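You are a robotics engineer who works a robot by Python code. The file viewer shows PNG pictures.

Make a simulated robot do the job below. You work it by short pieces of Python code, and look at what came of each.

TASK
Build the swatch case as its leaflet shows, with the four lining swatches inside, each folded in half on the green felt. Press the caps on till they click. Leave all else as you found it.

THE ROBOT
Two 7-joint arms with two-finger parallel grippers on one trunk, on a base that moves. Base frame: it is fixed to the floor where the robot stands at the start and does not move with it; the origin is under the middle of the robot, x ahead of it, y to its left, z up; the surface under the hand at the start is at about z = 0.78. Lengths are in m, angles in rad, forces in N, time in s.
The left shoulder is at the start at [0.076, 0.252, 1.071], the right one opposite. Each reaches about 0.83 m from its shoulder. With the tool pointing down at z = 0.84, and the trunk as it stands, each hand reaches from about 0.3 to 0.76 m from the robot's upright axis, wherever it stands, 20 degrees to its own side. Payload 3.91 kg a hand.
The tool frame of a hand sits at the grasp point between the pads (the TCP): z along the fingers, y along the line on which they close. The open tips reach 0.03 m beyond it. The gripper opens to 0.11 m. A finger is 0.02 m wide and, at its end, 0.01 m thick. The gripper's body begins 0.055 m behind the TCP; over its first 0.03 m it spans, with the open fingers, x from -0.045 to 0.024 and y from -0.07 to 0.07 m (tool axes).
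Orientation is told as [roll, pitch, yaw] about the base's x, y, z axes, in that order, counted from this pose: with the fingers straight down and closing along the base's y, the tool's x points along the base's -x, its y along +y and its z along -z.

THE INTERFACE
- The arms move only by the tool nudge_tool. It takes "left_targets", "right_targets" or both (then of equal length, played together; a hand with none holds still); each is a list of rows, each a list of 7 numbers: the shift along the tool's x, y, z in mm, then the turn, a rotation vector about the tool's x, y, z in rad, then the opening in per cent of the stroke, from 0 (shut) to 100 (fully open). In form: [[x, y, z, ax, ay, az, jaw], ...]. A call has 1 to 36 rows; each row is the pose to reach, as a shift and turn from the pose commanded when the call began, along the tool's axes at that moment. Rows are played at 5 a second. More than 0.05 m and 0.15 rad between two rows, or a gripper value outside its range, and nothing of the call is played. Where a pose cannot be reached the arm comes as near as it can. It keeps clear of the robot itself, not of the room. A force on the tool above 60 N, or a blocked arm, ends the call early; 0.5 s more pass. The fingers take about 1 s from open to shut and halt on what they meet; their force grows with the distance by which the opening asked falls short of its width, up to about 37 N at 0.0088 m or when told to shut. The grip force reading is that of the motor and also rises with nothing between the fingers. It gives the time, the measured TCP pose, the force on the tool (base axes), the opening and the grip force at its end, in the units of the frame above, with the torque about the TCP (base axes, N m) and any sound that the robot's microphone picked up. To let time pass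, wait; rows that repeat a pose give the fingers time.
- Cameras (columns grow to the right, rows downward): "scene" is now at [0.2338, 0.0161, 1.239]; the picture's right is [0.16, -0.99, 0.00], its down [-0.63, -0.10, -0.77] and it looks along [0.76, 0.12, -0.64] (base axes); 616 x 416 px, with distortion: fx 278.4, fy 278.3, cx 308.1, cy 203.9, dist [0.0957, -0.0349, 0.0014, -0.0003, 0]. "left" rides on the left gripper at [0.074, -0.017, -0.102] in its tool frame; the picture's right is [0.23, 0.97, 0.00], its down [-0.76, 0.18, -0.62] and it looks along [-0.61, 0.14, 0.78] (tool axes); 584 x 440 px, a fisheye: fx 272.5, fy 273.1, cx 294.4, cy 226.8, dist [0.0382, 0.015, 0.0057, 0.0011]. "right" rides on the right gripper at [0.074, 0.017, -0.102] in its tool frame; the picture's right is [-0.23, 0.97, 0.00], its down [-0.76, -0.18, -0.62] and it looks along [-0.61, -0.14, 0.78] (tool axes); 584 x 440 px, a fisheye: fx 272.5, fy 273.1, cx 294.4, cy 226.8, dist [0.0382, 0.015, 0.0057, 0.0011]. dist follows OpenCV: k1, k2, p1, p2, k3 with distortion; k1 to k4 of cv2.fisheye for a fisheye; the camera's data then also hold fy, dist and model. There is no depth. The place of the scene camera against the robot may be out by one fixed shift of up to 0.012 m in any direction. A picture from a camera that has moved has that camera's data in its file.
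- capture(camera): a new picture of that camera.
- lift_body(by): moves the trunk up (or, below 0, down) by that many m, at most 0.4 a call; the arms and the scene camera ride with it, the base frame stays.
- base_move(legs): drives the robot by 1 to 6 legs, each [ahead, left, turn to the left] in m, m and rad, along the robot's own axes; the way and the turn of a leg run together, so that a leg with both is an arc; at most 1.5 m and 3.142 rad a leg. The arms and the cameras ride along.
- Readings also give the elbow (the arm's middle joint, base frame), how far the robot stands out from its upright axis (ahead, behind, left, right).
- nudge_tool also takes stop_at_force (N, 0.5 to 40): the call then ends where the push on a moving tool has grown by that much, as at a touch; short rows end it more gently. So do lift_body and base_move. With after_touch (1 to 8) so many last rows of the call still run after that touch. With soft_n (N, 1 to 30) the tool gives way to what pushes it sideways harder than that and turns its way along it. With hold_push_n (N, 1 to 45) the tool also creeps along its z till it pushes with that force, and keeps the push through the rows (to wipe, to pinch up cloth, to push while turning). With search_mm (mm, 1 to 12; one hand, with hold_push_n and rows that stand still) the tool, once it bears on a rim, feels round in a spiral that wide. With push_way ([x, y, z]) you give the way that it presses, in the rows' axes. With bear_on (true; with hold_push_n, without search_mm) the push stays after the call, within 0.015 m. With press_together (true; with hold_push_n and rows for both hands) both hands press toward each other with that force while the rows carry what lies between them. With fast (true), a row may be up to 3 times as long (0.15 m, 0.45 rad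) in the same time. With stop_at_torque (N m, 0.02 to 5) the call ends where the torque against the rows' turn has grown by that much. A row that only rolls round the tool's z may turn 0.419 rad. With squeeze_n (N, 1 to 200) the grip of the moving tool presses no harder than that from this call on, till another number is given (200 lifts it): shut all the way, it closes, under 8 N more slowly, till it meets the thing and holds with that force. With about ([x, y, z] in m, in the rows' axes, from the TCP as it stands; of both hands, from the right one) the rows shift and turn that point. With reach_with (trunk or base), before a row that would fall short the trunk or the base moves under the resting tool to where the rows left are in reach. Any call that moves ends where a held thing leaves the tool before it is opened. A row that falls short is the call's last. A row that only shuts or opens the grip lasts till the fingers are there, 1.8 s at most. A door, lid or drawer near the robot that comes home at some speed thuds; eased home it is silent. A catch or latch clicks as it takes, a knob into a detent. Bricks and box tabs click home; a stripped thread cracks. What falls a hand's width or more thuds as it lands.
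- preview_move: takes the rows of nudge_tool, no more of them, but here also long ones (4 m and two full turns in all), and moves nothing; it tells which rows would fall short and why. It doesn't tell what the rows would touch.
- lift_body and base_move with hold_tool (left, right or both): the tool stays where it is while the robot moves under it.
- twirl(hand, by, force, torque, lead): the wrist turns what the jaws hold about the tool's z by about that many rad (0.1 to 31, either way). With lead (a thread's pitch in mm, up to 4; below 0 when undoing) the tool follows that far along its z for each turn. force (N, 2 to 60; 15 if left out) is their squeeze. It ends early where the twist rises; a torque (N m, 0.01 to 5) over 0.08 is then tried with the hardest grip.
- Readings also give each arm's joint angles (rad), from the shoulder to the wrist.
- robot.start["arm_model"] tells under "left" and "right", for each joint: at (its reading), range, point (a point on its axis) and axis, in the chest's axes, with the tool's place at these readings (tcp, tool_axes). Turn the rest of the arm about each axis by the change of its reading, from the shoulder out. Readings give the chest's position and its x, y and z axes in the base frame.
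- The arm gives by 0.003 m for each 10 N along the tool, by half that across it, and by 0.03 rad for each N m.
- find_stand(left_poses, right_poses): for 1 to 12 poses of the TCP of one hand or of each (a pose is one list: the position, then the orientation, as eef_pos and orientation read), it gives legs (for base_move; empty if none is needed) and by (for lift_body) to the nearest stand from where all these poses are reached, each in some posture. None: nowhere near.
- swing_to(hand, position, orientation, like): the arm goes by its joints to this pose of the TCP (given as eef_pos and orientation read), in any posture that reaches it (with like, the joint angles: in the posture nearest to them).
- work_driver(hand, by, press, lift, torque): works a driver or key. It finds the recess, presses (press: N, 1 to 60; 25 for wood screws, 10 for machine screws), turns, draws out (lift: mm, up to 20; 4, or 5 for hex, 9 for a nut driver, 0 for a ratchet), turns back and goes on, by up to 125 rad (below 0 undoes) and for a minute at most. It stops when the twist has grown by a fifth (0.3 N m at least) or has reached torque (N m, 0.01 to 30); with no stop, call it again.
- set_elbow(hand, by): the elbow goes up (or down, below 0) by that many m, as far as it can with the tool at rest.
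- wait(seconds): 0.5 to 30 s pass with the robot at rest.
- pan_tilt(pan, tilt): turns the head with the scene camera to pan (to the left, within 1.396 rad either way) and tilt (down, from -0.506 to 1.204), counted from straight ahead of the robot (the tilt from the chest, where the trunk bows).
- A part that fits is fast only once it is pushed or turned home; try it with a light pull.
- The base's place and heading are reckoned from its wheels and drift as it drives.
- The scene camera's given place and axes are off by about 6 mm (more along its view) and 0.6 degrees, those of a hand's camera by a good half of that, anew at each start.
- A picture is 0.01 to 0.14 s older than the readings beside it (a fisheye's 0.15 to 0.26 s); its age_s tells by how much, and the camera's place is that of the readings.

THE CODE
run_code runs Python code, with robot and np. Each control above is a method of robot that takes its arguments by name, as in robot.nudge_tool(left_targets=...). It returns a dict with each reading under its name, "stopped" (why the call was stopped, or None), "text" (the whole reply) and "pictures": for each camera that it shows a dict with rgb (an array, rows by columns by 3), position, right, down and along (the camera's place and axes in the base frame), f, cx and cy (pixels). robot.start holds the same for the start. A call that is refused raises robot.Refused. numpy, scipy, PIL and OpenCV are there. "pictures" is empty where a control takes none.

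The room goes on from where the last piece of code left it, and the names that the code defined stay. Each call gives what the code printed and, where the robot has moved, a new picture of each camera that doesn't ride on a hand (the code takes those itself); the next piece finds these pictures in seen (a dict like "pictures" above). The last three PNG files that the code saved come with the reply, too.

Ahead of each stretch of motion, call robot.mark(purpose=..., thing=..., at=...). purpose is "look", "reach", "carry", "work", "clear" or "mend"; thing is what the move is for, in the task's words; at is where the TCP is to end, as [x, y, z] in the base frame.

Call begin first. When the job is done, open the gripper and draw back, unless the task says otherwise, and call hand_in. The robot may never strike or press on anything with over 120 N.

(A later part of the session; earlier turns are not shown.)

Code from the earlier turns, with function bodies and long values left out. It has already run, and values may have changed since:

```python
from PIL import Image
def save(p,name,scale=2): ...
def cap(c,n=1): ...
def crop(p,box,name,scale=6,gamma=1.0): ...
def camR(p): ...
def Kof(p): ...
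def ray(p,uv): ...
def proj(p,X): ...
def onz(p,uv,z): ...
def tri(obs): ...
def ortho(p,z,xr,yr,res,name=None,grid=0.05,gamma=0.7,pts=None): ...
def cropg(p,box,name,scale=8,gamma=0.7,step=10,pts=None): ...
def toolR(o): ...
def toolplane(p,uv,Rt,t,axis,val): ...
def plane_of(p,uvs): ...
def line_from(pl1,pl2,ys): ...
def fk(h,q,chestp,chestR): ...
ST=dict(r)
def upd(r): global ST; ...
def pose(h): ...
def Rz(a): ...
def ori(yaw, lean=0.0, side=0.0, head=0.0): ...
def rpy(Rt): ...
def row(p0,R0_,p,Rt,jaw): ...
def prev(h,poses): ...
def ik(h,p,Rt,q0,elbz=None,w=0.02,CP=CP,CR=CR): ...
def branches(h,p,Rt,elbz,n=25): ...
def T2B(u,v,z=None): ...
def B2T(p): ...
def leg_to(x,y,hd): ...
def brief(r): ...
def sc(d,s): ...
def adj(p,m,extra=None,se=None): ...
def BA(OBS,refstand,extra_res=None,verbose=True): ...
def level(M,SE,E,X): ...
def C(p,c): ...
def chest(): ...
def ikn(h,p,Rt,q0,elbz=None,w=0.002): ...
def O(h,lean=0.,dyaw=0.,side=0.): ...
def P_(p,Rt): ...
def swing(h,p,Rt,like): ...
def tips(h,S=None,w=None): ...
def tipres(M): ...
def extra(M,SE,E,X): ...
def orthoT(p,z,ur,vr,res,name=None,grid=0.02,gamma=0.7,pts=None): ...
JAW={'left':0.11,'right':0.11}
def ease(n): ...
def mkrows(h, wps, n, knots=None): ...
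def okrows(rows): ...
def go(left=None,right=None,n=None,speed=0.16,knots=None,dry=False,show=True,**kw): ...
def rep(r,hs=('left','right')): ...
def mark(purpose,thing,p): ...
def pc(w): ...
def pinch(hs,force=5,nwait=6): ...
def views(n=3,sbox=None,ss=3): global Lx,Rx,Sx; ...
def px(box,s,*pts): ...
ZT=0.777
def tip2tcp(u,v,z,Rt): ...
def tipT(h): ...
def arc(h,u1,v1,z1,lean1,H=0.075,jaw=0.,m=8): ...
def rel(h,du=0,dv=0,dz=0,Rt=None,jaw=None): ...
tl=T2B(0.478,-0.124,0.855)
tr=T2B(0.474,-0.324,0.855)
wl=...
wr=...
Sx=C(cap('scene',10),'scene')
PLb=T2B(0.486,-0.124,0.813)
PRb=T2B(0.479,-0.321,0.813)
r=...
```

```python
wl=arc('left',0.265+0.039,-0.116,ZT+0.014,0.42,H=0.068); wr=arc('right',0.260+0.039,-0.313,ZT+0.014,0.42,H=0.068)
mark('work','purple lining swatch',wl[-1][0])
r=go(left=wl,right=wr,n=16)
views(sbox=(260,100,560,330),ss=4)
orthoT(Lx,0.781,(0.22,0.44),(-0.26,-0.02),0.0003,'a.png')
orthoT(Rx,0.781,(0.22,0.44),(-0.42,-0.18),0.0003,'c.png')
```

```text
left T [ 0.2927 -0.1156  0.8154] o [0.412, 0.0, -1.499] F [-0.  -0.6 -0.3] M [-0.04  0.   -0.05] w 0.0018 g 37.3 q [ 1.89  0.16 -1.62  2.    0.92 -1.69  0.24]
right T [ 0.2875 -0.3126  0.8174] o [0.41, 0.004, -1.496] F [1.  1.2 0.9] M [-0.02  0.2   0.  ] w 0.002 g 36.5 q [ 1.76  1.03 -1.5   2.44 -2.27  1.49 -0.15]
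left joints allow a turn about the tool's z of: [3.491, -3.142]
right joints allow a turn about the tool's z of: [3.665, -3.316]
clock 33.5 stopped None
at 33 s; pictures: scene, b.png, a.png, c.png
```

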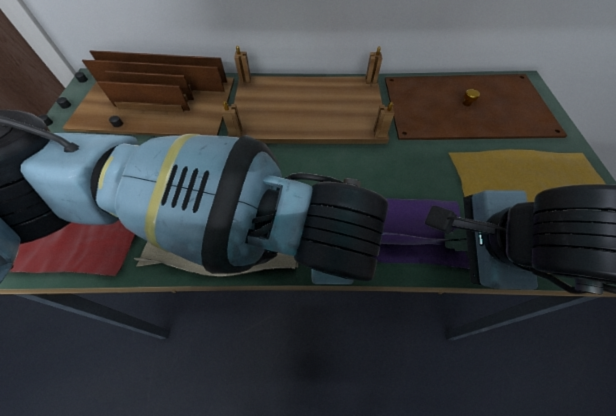

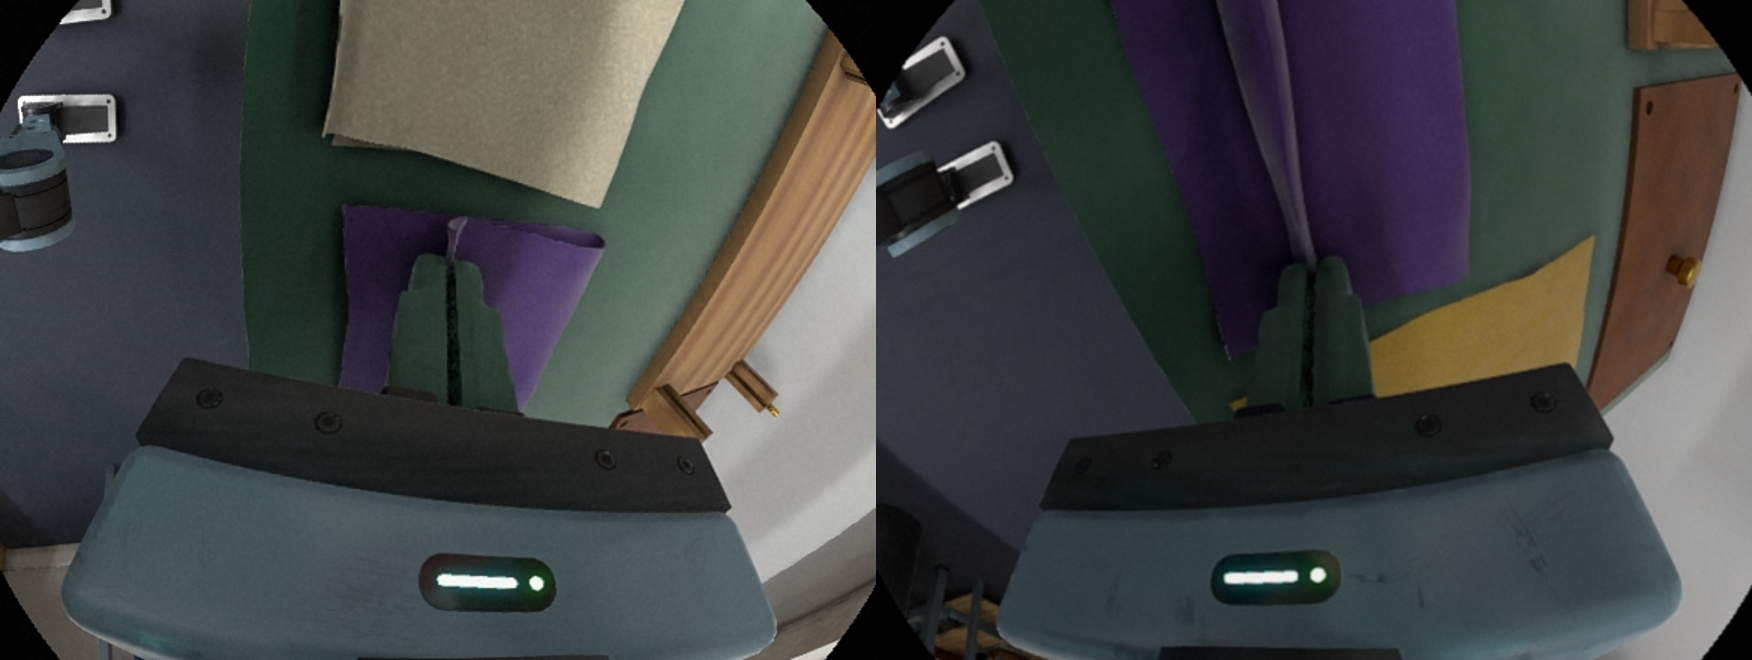

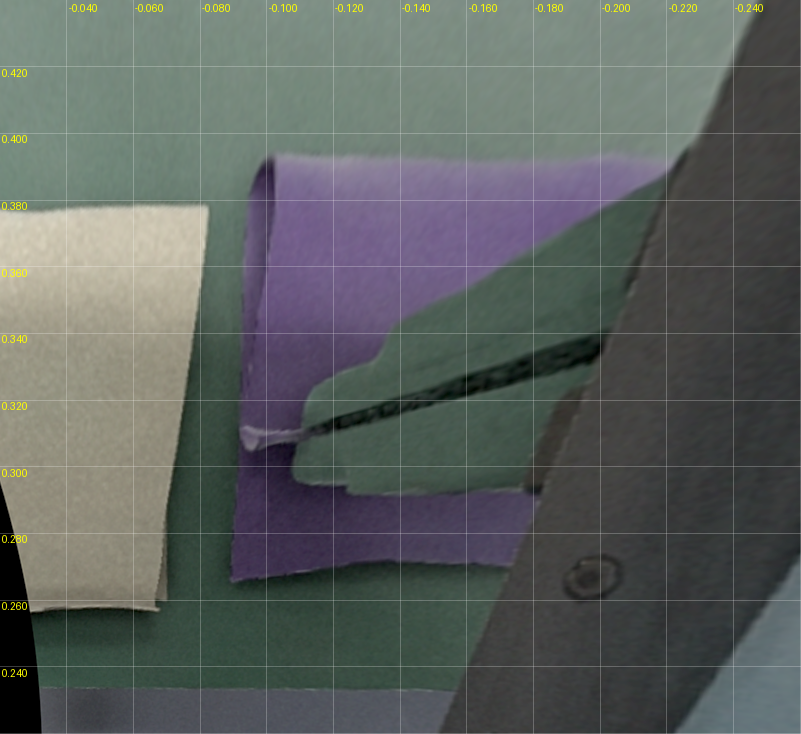

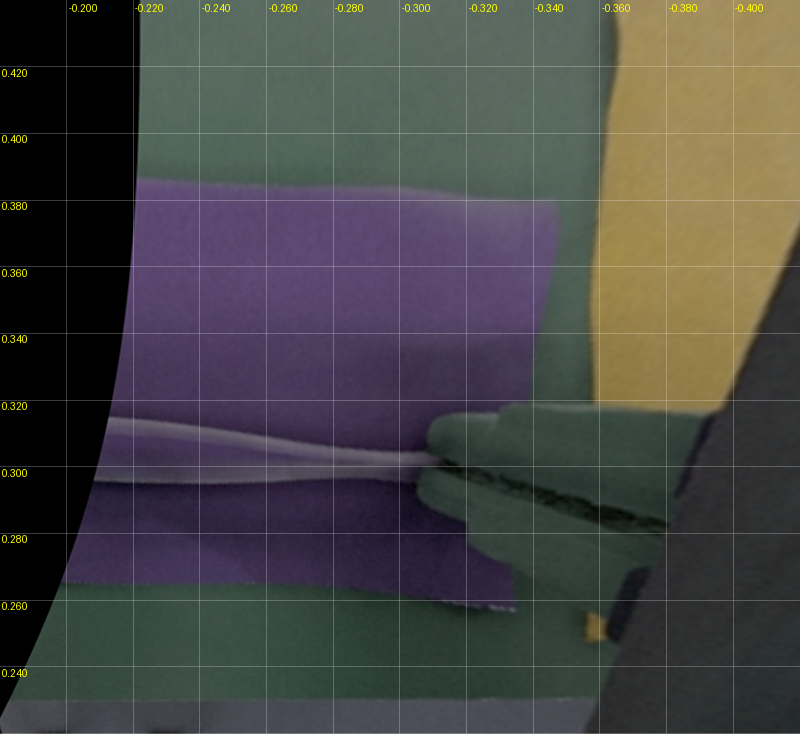

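```python
def tipwp(h,u,v,z,lean,jaw):
    Rt=O(h,lean); return (tip2tcp(u,v,z,Rt),Rt,jaw)
w={}
for h in ('left','right'):
    t=tipT(h)
    w[h]=[tipwp(h,t[0]-0.006,t[1],0.790,0.38,0.022),tipwp(h,t[0]-0.018,t[1],0.790,0.30,0.034),tipwp(h,t[0]-0.05,t[1],0.787,0.12,0.036),tipwp(h,t[0]-0.066,t[1],0.815,0.03,0.04)]
mark('clear','purple lining swatch',w['left'][-1][0])
r=go(**w,knots=[0,0.2,0.4,0.75,1],n=10)
if r:
    views()
    tl=T2B(0.53,0.063,0.915); tr=T2B(0.53,-0.235,0.915)
    wl=[(T2B(0.27,-0.10,0.89),O('left'),0.045),(tl,O('left'),0.06)]
    wr=[(T2B(0.265,-0.305,0.89),O('right'),0.045),(tr,O('right'),0.06)]
    mark('reach','swatch case base',tl)
    r=go(left=wl,right=wr,speed=0.2)
    views()
    orthoT(Sx,0.779,(0.2,0.60),(-0.4,0.25),0.0005,'c.png')
```

```text
left T [ 0.237  -0.1153  0.8452] o [0.04, 0.0, -1.489] F [ 0.1 -0.  -0.3] M [ 0.01 -0.   -0.01] w 0.0389 g 0.1 q [ 1.89  0.16 -1.48  2.    1.34 -1.72  0.24]
right T [ 0.2322 -0.3128  0.844 ] o [0.033, -0.007, -1.492] F [-0.  -0.3  0.1] M [0.05 0.01 0.01] w 0.0391 g 0.1 q [ 1.84  1.02 -1.4   2.42 -1.76  1.63 -0.19]
left joints allow a turn about the tool's z of: [3.142, -2.793]
right joints allow a turn about the tool's z of: [3.142, -2.793]
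clock 35.8 stopped None
left T [0.5312 0.0622 0.9132] o [-0.002, 0.003, -1.499] F [ 0.1  0.1 -0.2] M [-0.02  0.01  0.  ] w 0.0608 g 0.1 q [ 2.1   0.29 -1.4   0.98  1.46 -1.7  -0.9 ]
right T [ 0.5298 -0.2362  0.9167] o [0.005, 0.004, -1.501] F [-0.  -0.1  0.5] M [ 0.01 -0.    0.01] w 0.059 g 0.1 q [ 2.1   0.3  -1.39  1.   -1.69  1.7  -0.87]
left joints allow a turn about the tool's z of: [2.094, -3.84]
right joints allow a turn about the tool's z of: [3.84, -2.094]
clock 38.8 stopped None
at 39 s; pictures: scene, a.png, b.png, c.png
```

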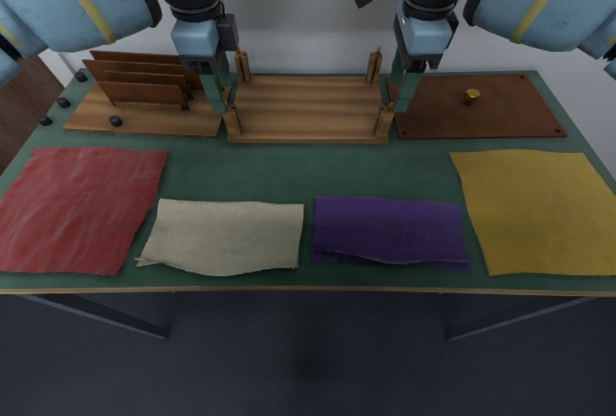

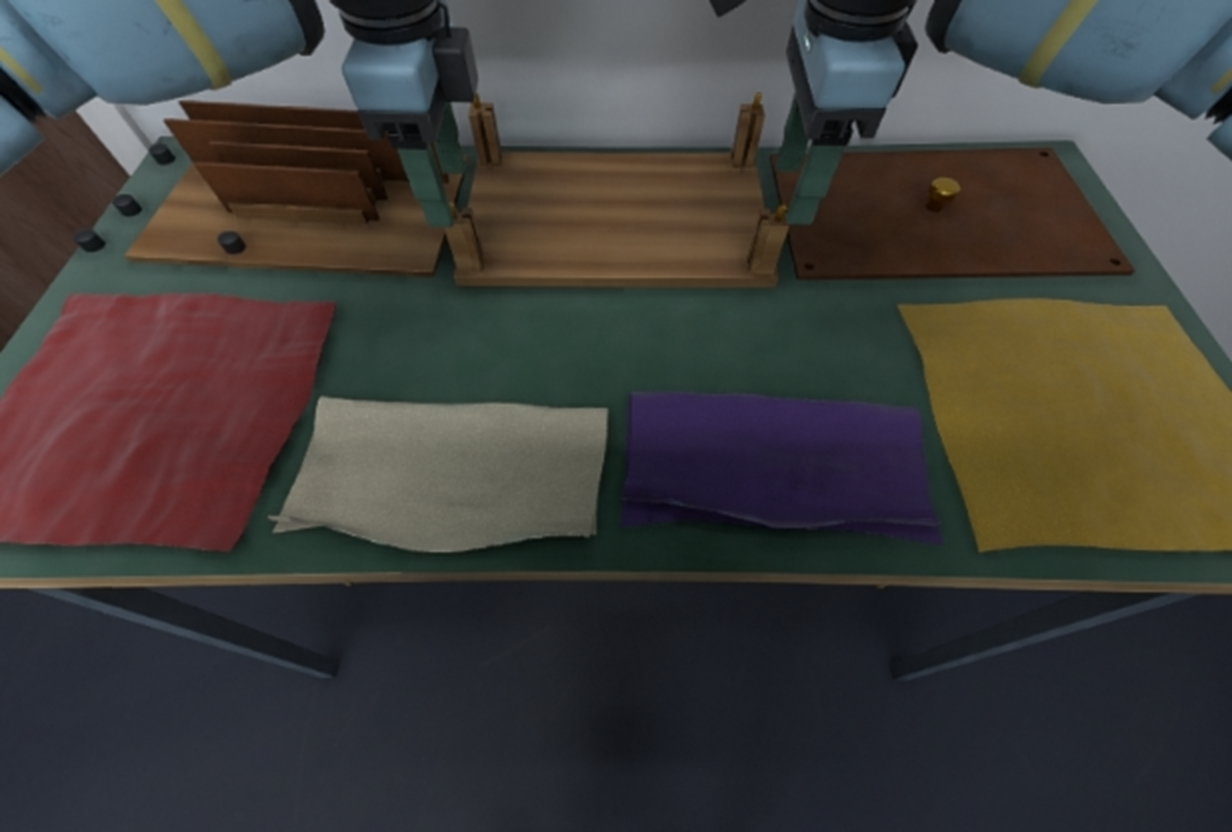

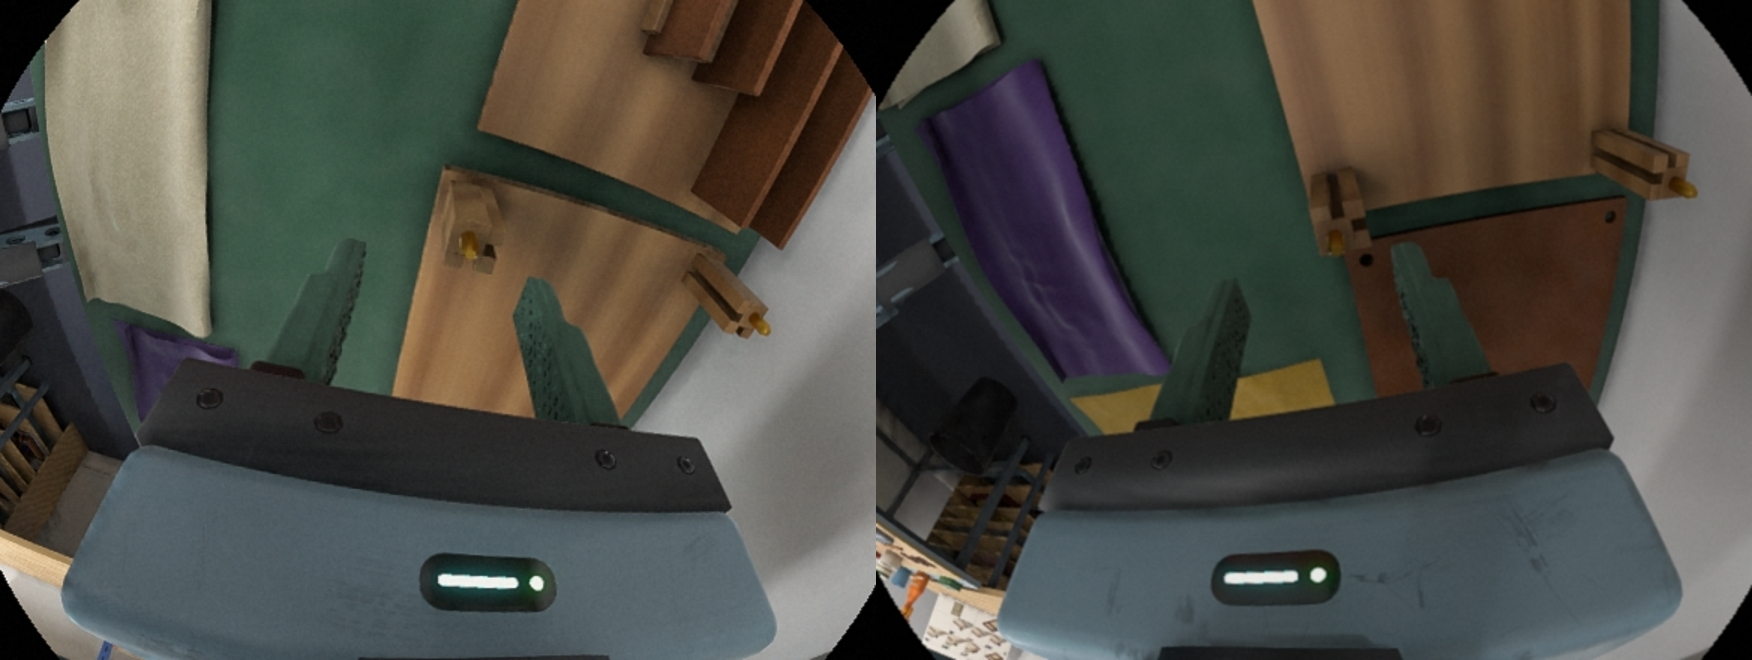

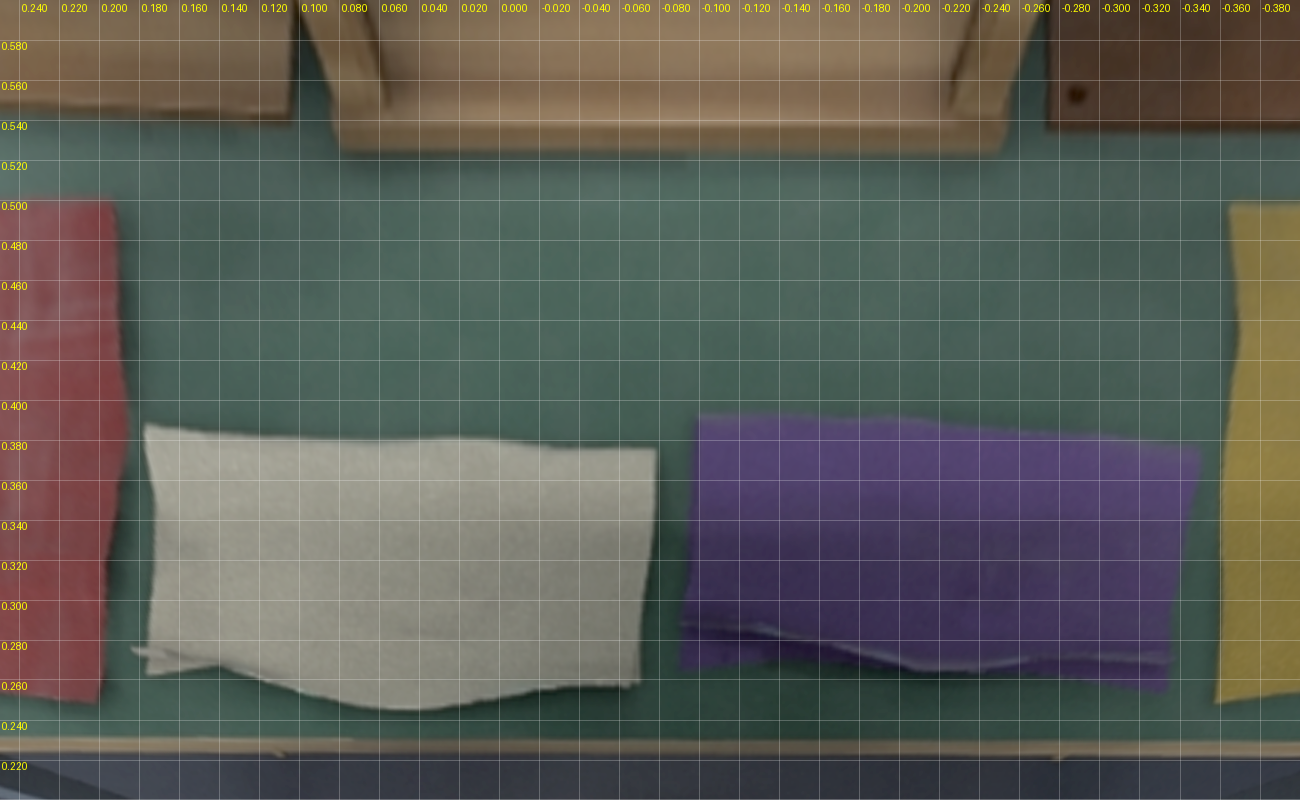

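```python
S4=C(cap('scene',10),'scene'); L4=C(cap('left',10),'left'); R4=C(cap('right',10),'right'); ST4=dict(ST)
a=cropg(L4,(280,105,350,190),None,10,0.6); b=cropg(R4,(275,100,345,185),None,10,0.6)
im=Image.new('RGB',(1400,850)); im.paste(a,(0,0)); im.paste(b,(700,0)); im.save('a.png')
a=cropg(L4,(445,155,525,235),None,10,0.6); b=cropg(R4,(470,70,555,150),None,10,0.6)
im=Image.new('RGB',(1650,800)); im.paste(a,(0,0)); im.paste(b,(800,0)); im.save('b.png')
cropg(S4,(295,185,485,285),'c.png',8,0.5,step=0)
```

```text
at 39 s; pictures: a.png, b.png, c.png
```

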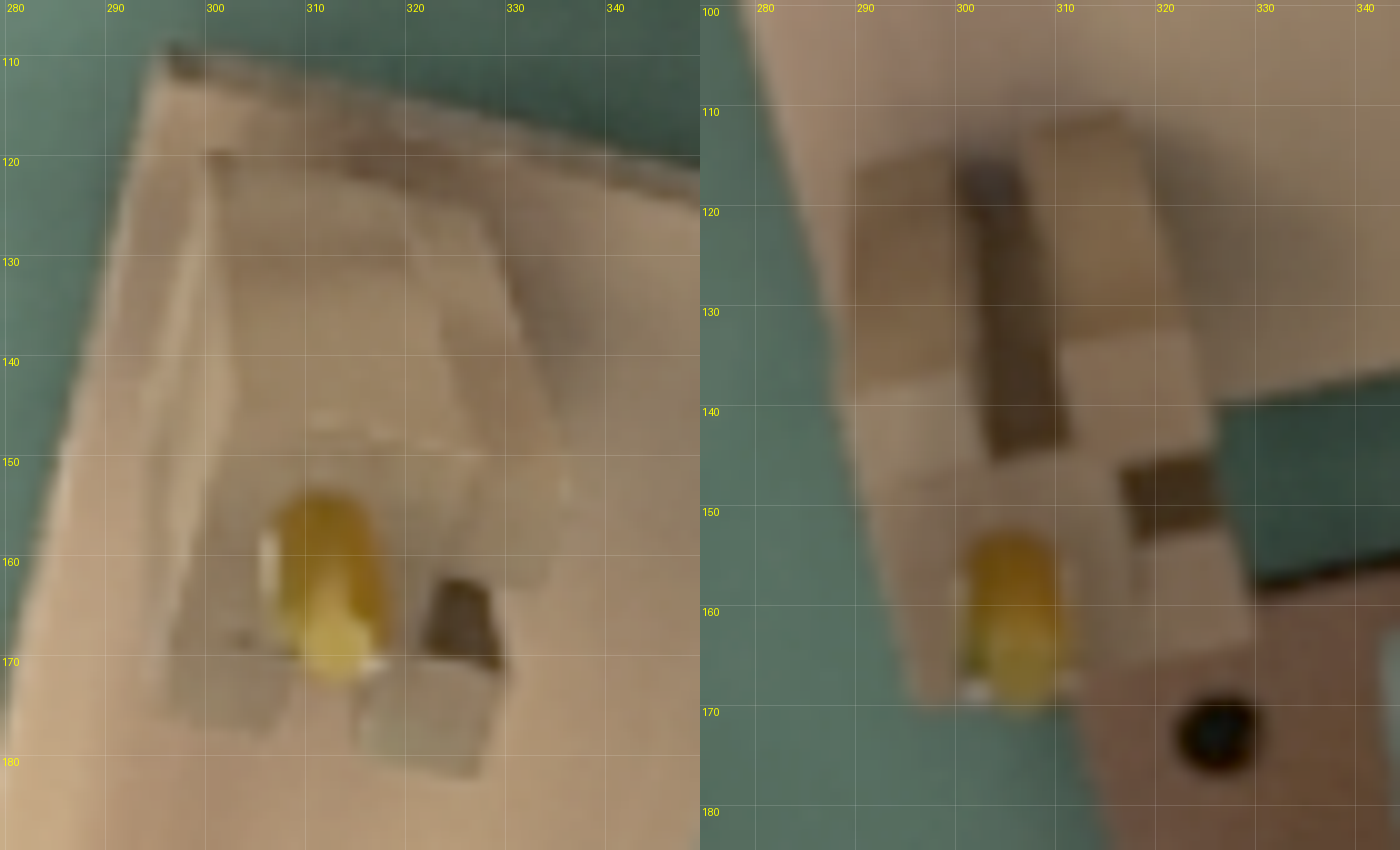

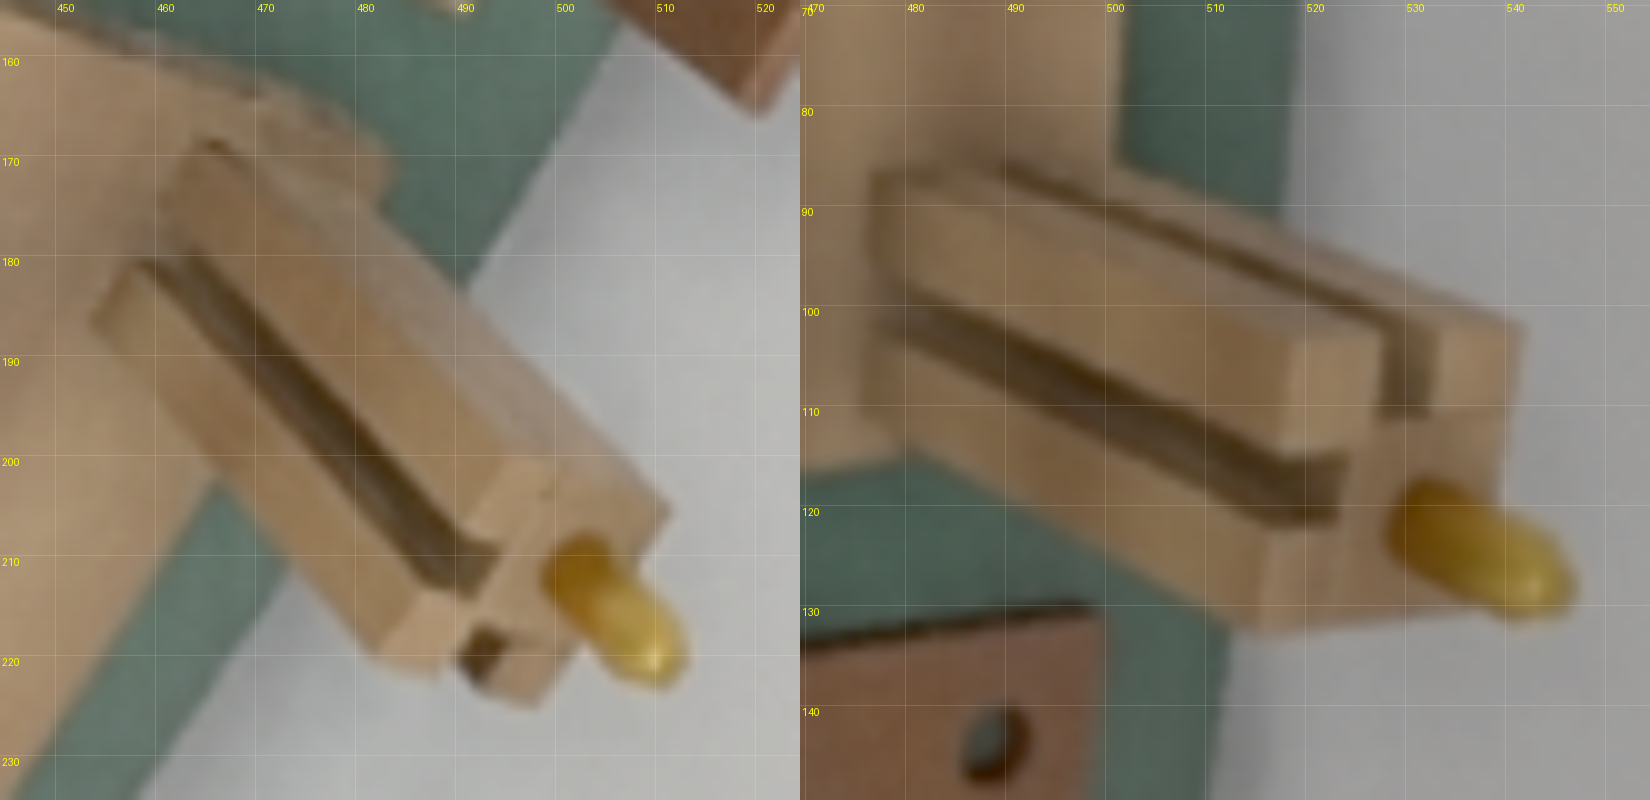

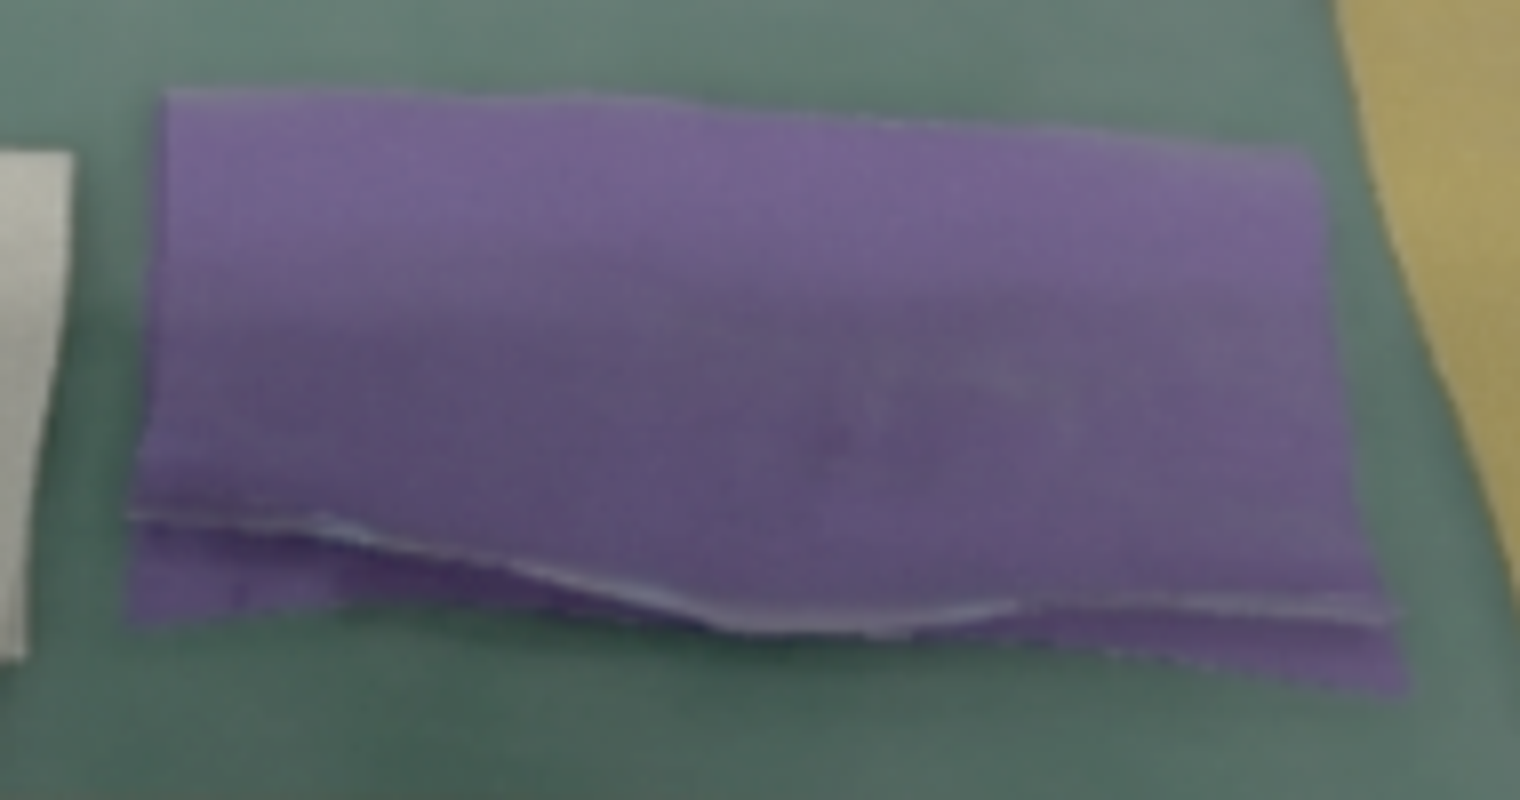

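```python
print(B2T(tri([(L4,(313,168.3)),(S4,(225.3,104.0))])[0]))
for p,uv in ((L4,(312.8,168)),(R4,(306.8,166.8)),(L4,(509.5,220)),(R4,(542.5,127.8))): print(B2T(onz(p,[uv],0.862)))
def grip(hs,jaw,n=1,**kw):
    r=upd(robot.nudge_tool(**{h+'_targets':[[0,0,0,0,0,0,pc(jaw)]]*n for h in hs},**kw))
    for h in hs: JAW[h]=jaw
    rep(r,hs); return r
tl=T2B(0.546,0.0635,0.842); tr=T2B(0.5445,-0.235,0.842)
mark('reach','swatch case base',tl)
r=go(left=[(T2B(0.545,0.0635,0.895),O('left'),0.06),(tl,O('left'),0.05)],right=[(T2B(0.5435,-0.235,0.895),O('right'),0.06),(tr,O('right'),0.05)],n=6)
if r and not r['stopped']:
    r=grip(['left','right'],0.,squeeze_n=16)
    w={h:[rel(h,-0.012)] for h in ('left','right')}
    mark('carry','swatch case base',T2B(0.428,0.0635,0.842))
    r=go(**w,n=3,stop_at_force=20)
views()
```

```text
[0.5419 0.0658 0.8597]
[[0.5418 0.0663 0.862 ]]
[[ 0.5386 -0.2367  0.862 ]]
[[0.7218 0.066  0.862 ]]
[[ 0.7185 -0.2352  0.862 ]]
left T [0.5458 0.063  0.8423] o [-0.003, -0.007, -1.49] F [ 0.2 -0.2 -0.1] M [0.01 0.03 0.  ] w 0.049 g 0.0 q [ 1.99  0.24 -1.41  0.84  1.4  -1.58 -0.97]
right T [ 0.5443 -0.2348  0.8415] o [0.001, -0.003, -1.493] F [-0.3  0.   0.3] M [ 0.01 -0.04  0.01] w 0.05 g 0.0 q [ 2.    0.23 -1.43  0.86 -1.74  1.58 -0.96]
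left joints allow a turn about the tool's z of: [1.92, -4.014]
right joints allow a turn about the tool's z of: [4.014, -1.92]
clock 40.6 stopped None
left T [0.5455 0.0628 0.8424] o [-0.005, -0.007, -1.492] F [-1.9  0.  -0.2] M [-0.04 -0.01  0.  ] w 0.0239 g 15.2 q [ 1.99  0.23 -1.4   0.84  1.4  -1.59 -0.97]
right T [ 0.5438 -0.2348  0.8414] o [-0.002, -0.004, -1.489] F [-2.1 -0.4  0.6] M [-0.02  0.06  0.11] w 0.0239 g 14.8 q [ 2.    0.23 -1.43  0.85 -1.74  1.58 -0.96]
left_mean force: [0.13, -0.06, -0.08]
right_mean force: [-1.25, -0.16, 0.41]
left joints allow a turn about the tool's z of: [1.92, -4.014]
right joints allow a turn about the tool's z of: [4.014, -1.92]
clock 42.6 stopped None
left T [0.5349 0.0629 0.8423] o [-0.005, -0.007, -1.49] F [ 2.6 -0.5  0.2] M [-0.05 -0.03 -0.01] w 0.0239 g 14.9 q [ 2.    0.28 -1.44  0.94  1.43 -1.58 -0.92]
right T [ 0.5331 -0.2349  0.8411] o [-0.002, -0.004, -1.487] F [-1.1  0.4  0.2] M [ 0.04 -0.01  0.14] w 0.0239 g 15.3 q [ 1.99  0.27 -1.43  0.95 -1.74  1.58 -0.91]
left joints allow a turn about the tool's z of: [2.094, -3.84]
right joints allow a turn about the tool's z of: [3.84, -2.094]
clock 44.2 stopped None
at 44 s; pictures: scene, a.png, b.png
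```

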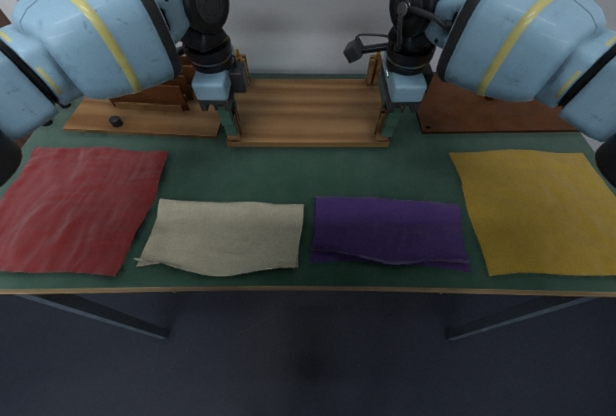

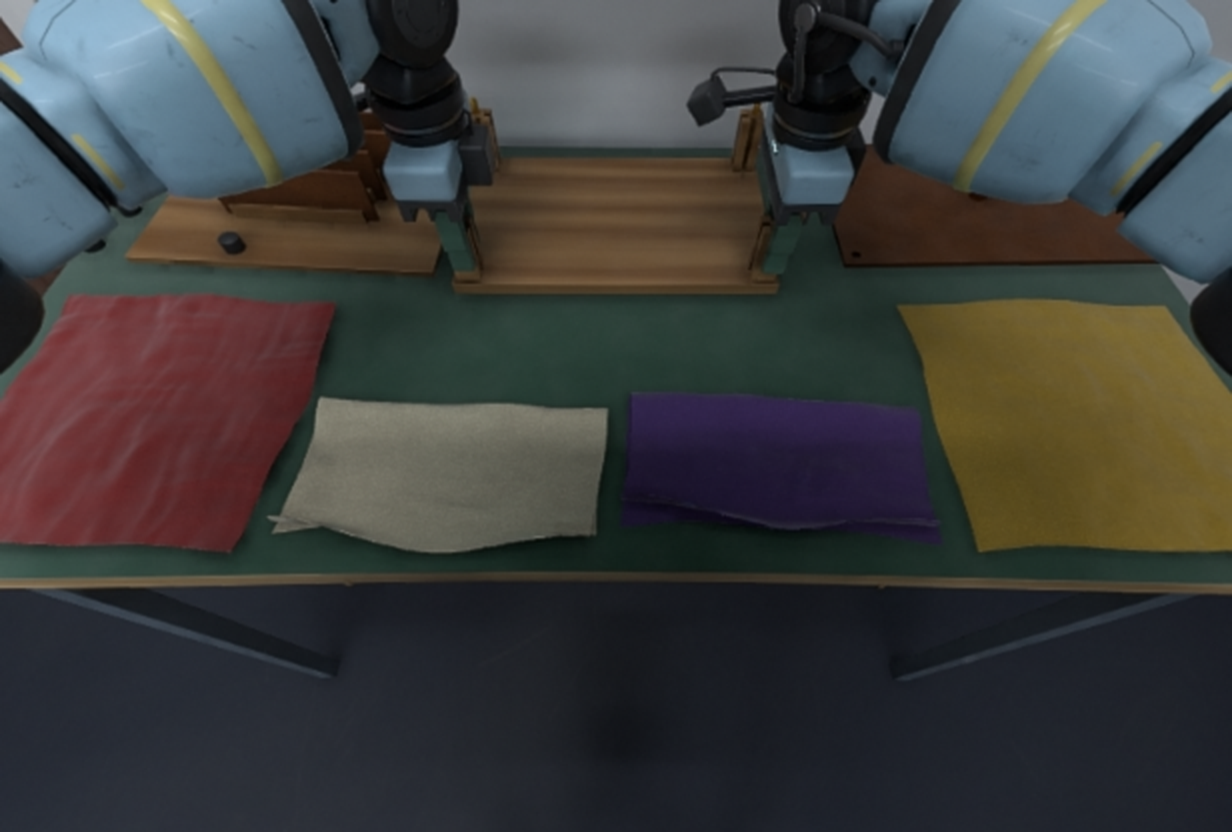

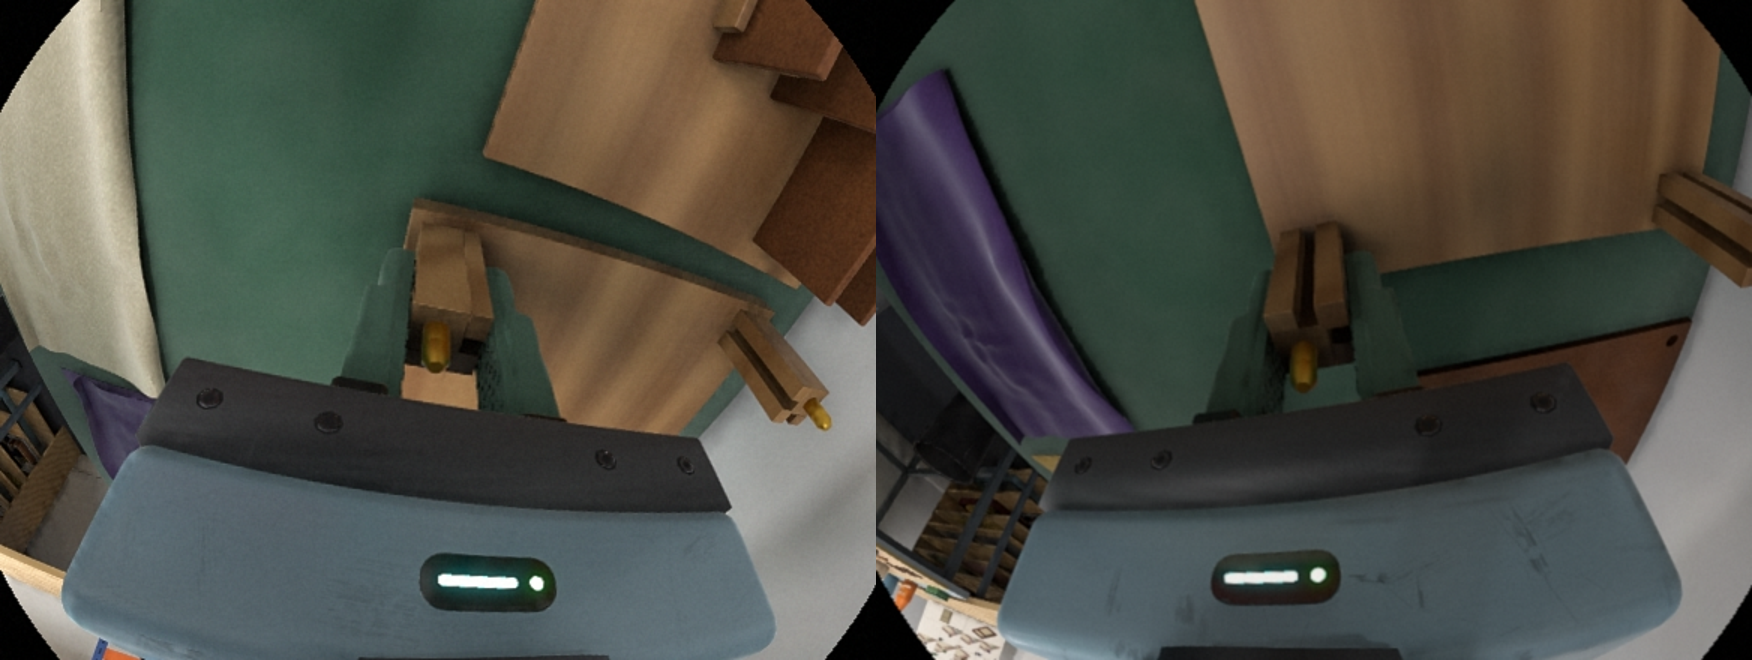

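```python
wl=[(T2B(0.4285,0.063,0.8423),pose('left')[1],0.)]; wr=[(T2B(0.4268,-0.235,0.8412),pose('right')[1],0.)]
mark('carry','swatch case base',wl[0][0])
r=go(left=wl,right=wr,n=9)
views()
orthoT(Sx,0.777,(0.2,0.85),(-0.75,0.55),0.0008,'c.png',grid=0.05)
```

```text
left T [0.4282 0.0639 0.8416] o [-0.007, -0.009, -1.487] F [ 2.7  0.3 -0.1] M [0.03 0.05 0.14] w 0.0239 g 14.4 q [ 1.95  0.55 -1.44  1.58  1.43 -1.61 -0.55]
right T [ 0.4267 -0.2345  0.8419] o [-0.002, 0.0, -1.483] F [-1.2 -0.6  0.1] M [ 0.03 -0.    0.23] w 0.0239 g 14.8 q [ 1.94  0.53 -1.42  1.58 -1.73  1.62 -0.55]
left joints allow a turn about the tool's z of: [2.443, -3.491]
right joints allow a turn about the tool's z of: [3.665, -2.443]
clock 46.5 stopped None
at 46 s; pictures: scene, a.png, b.png, c.png
```

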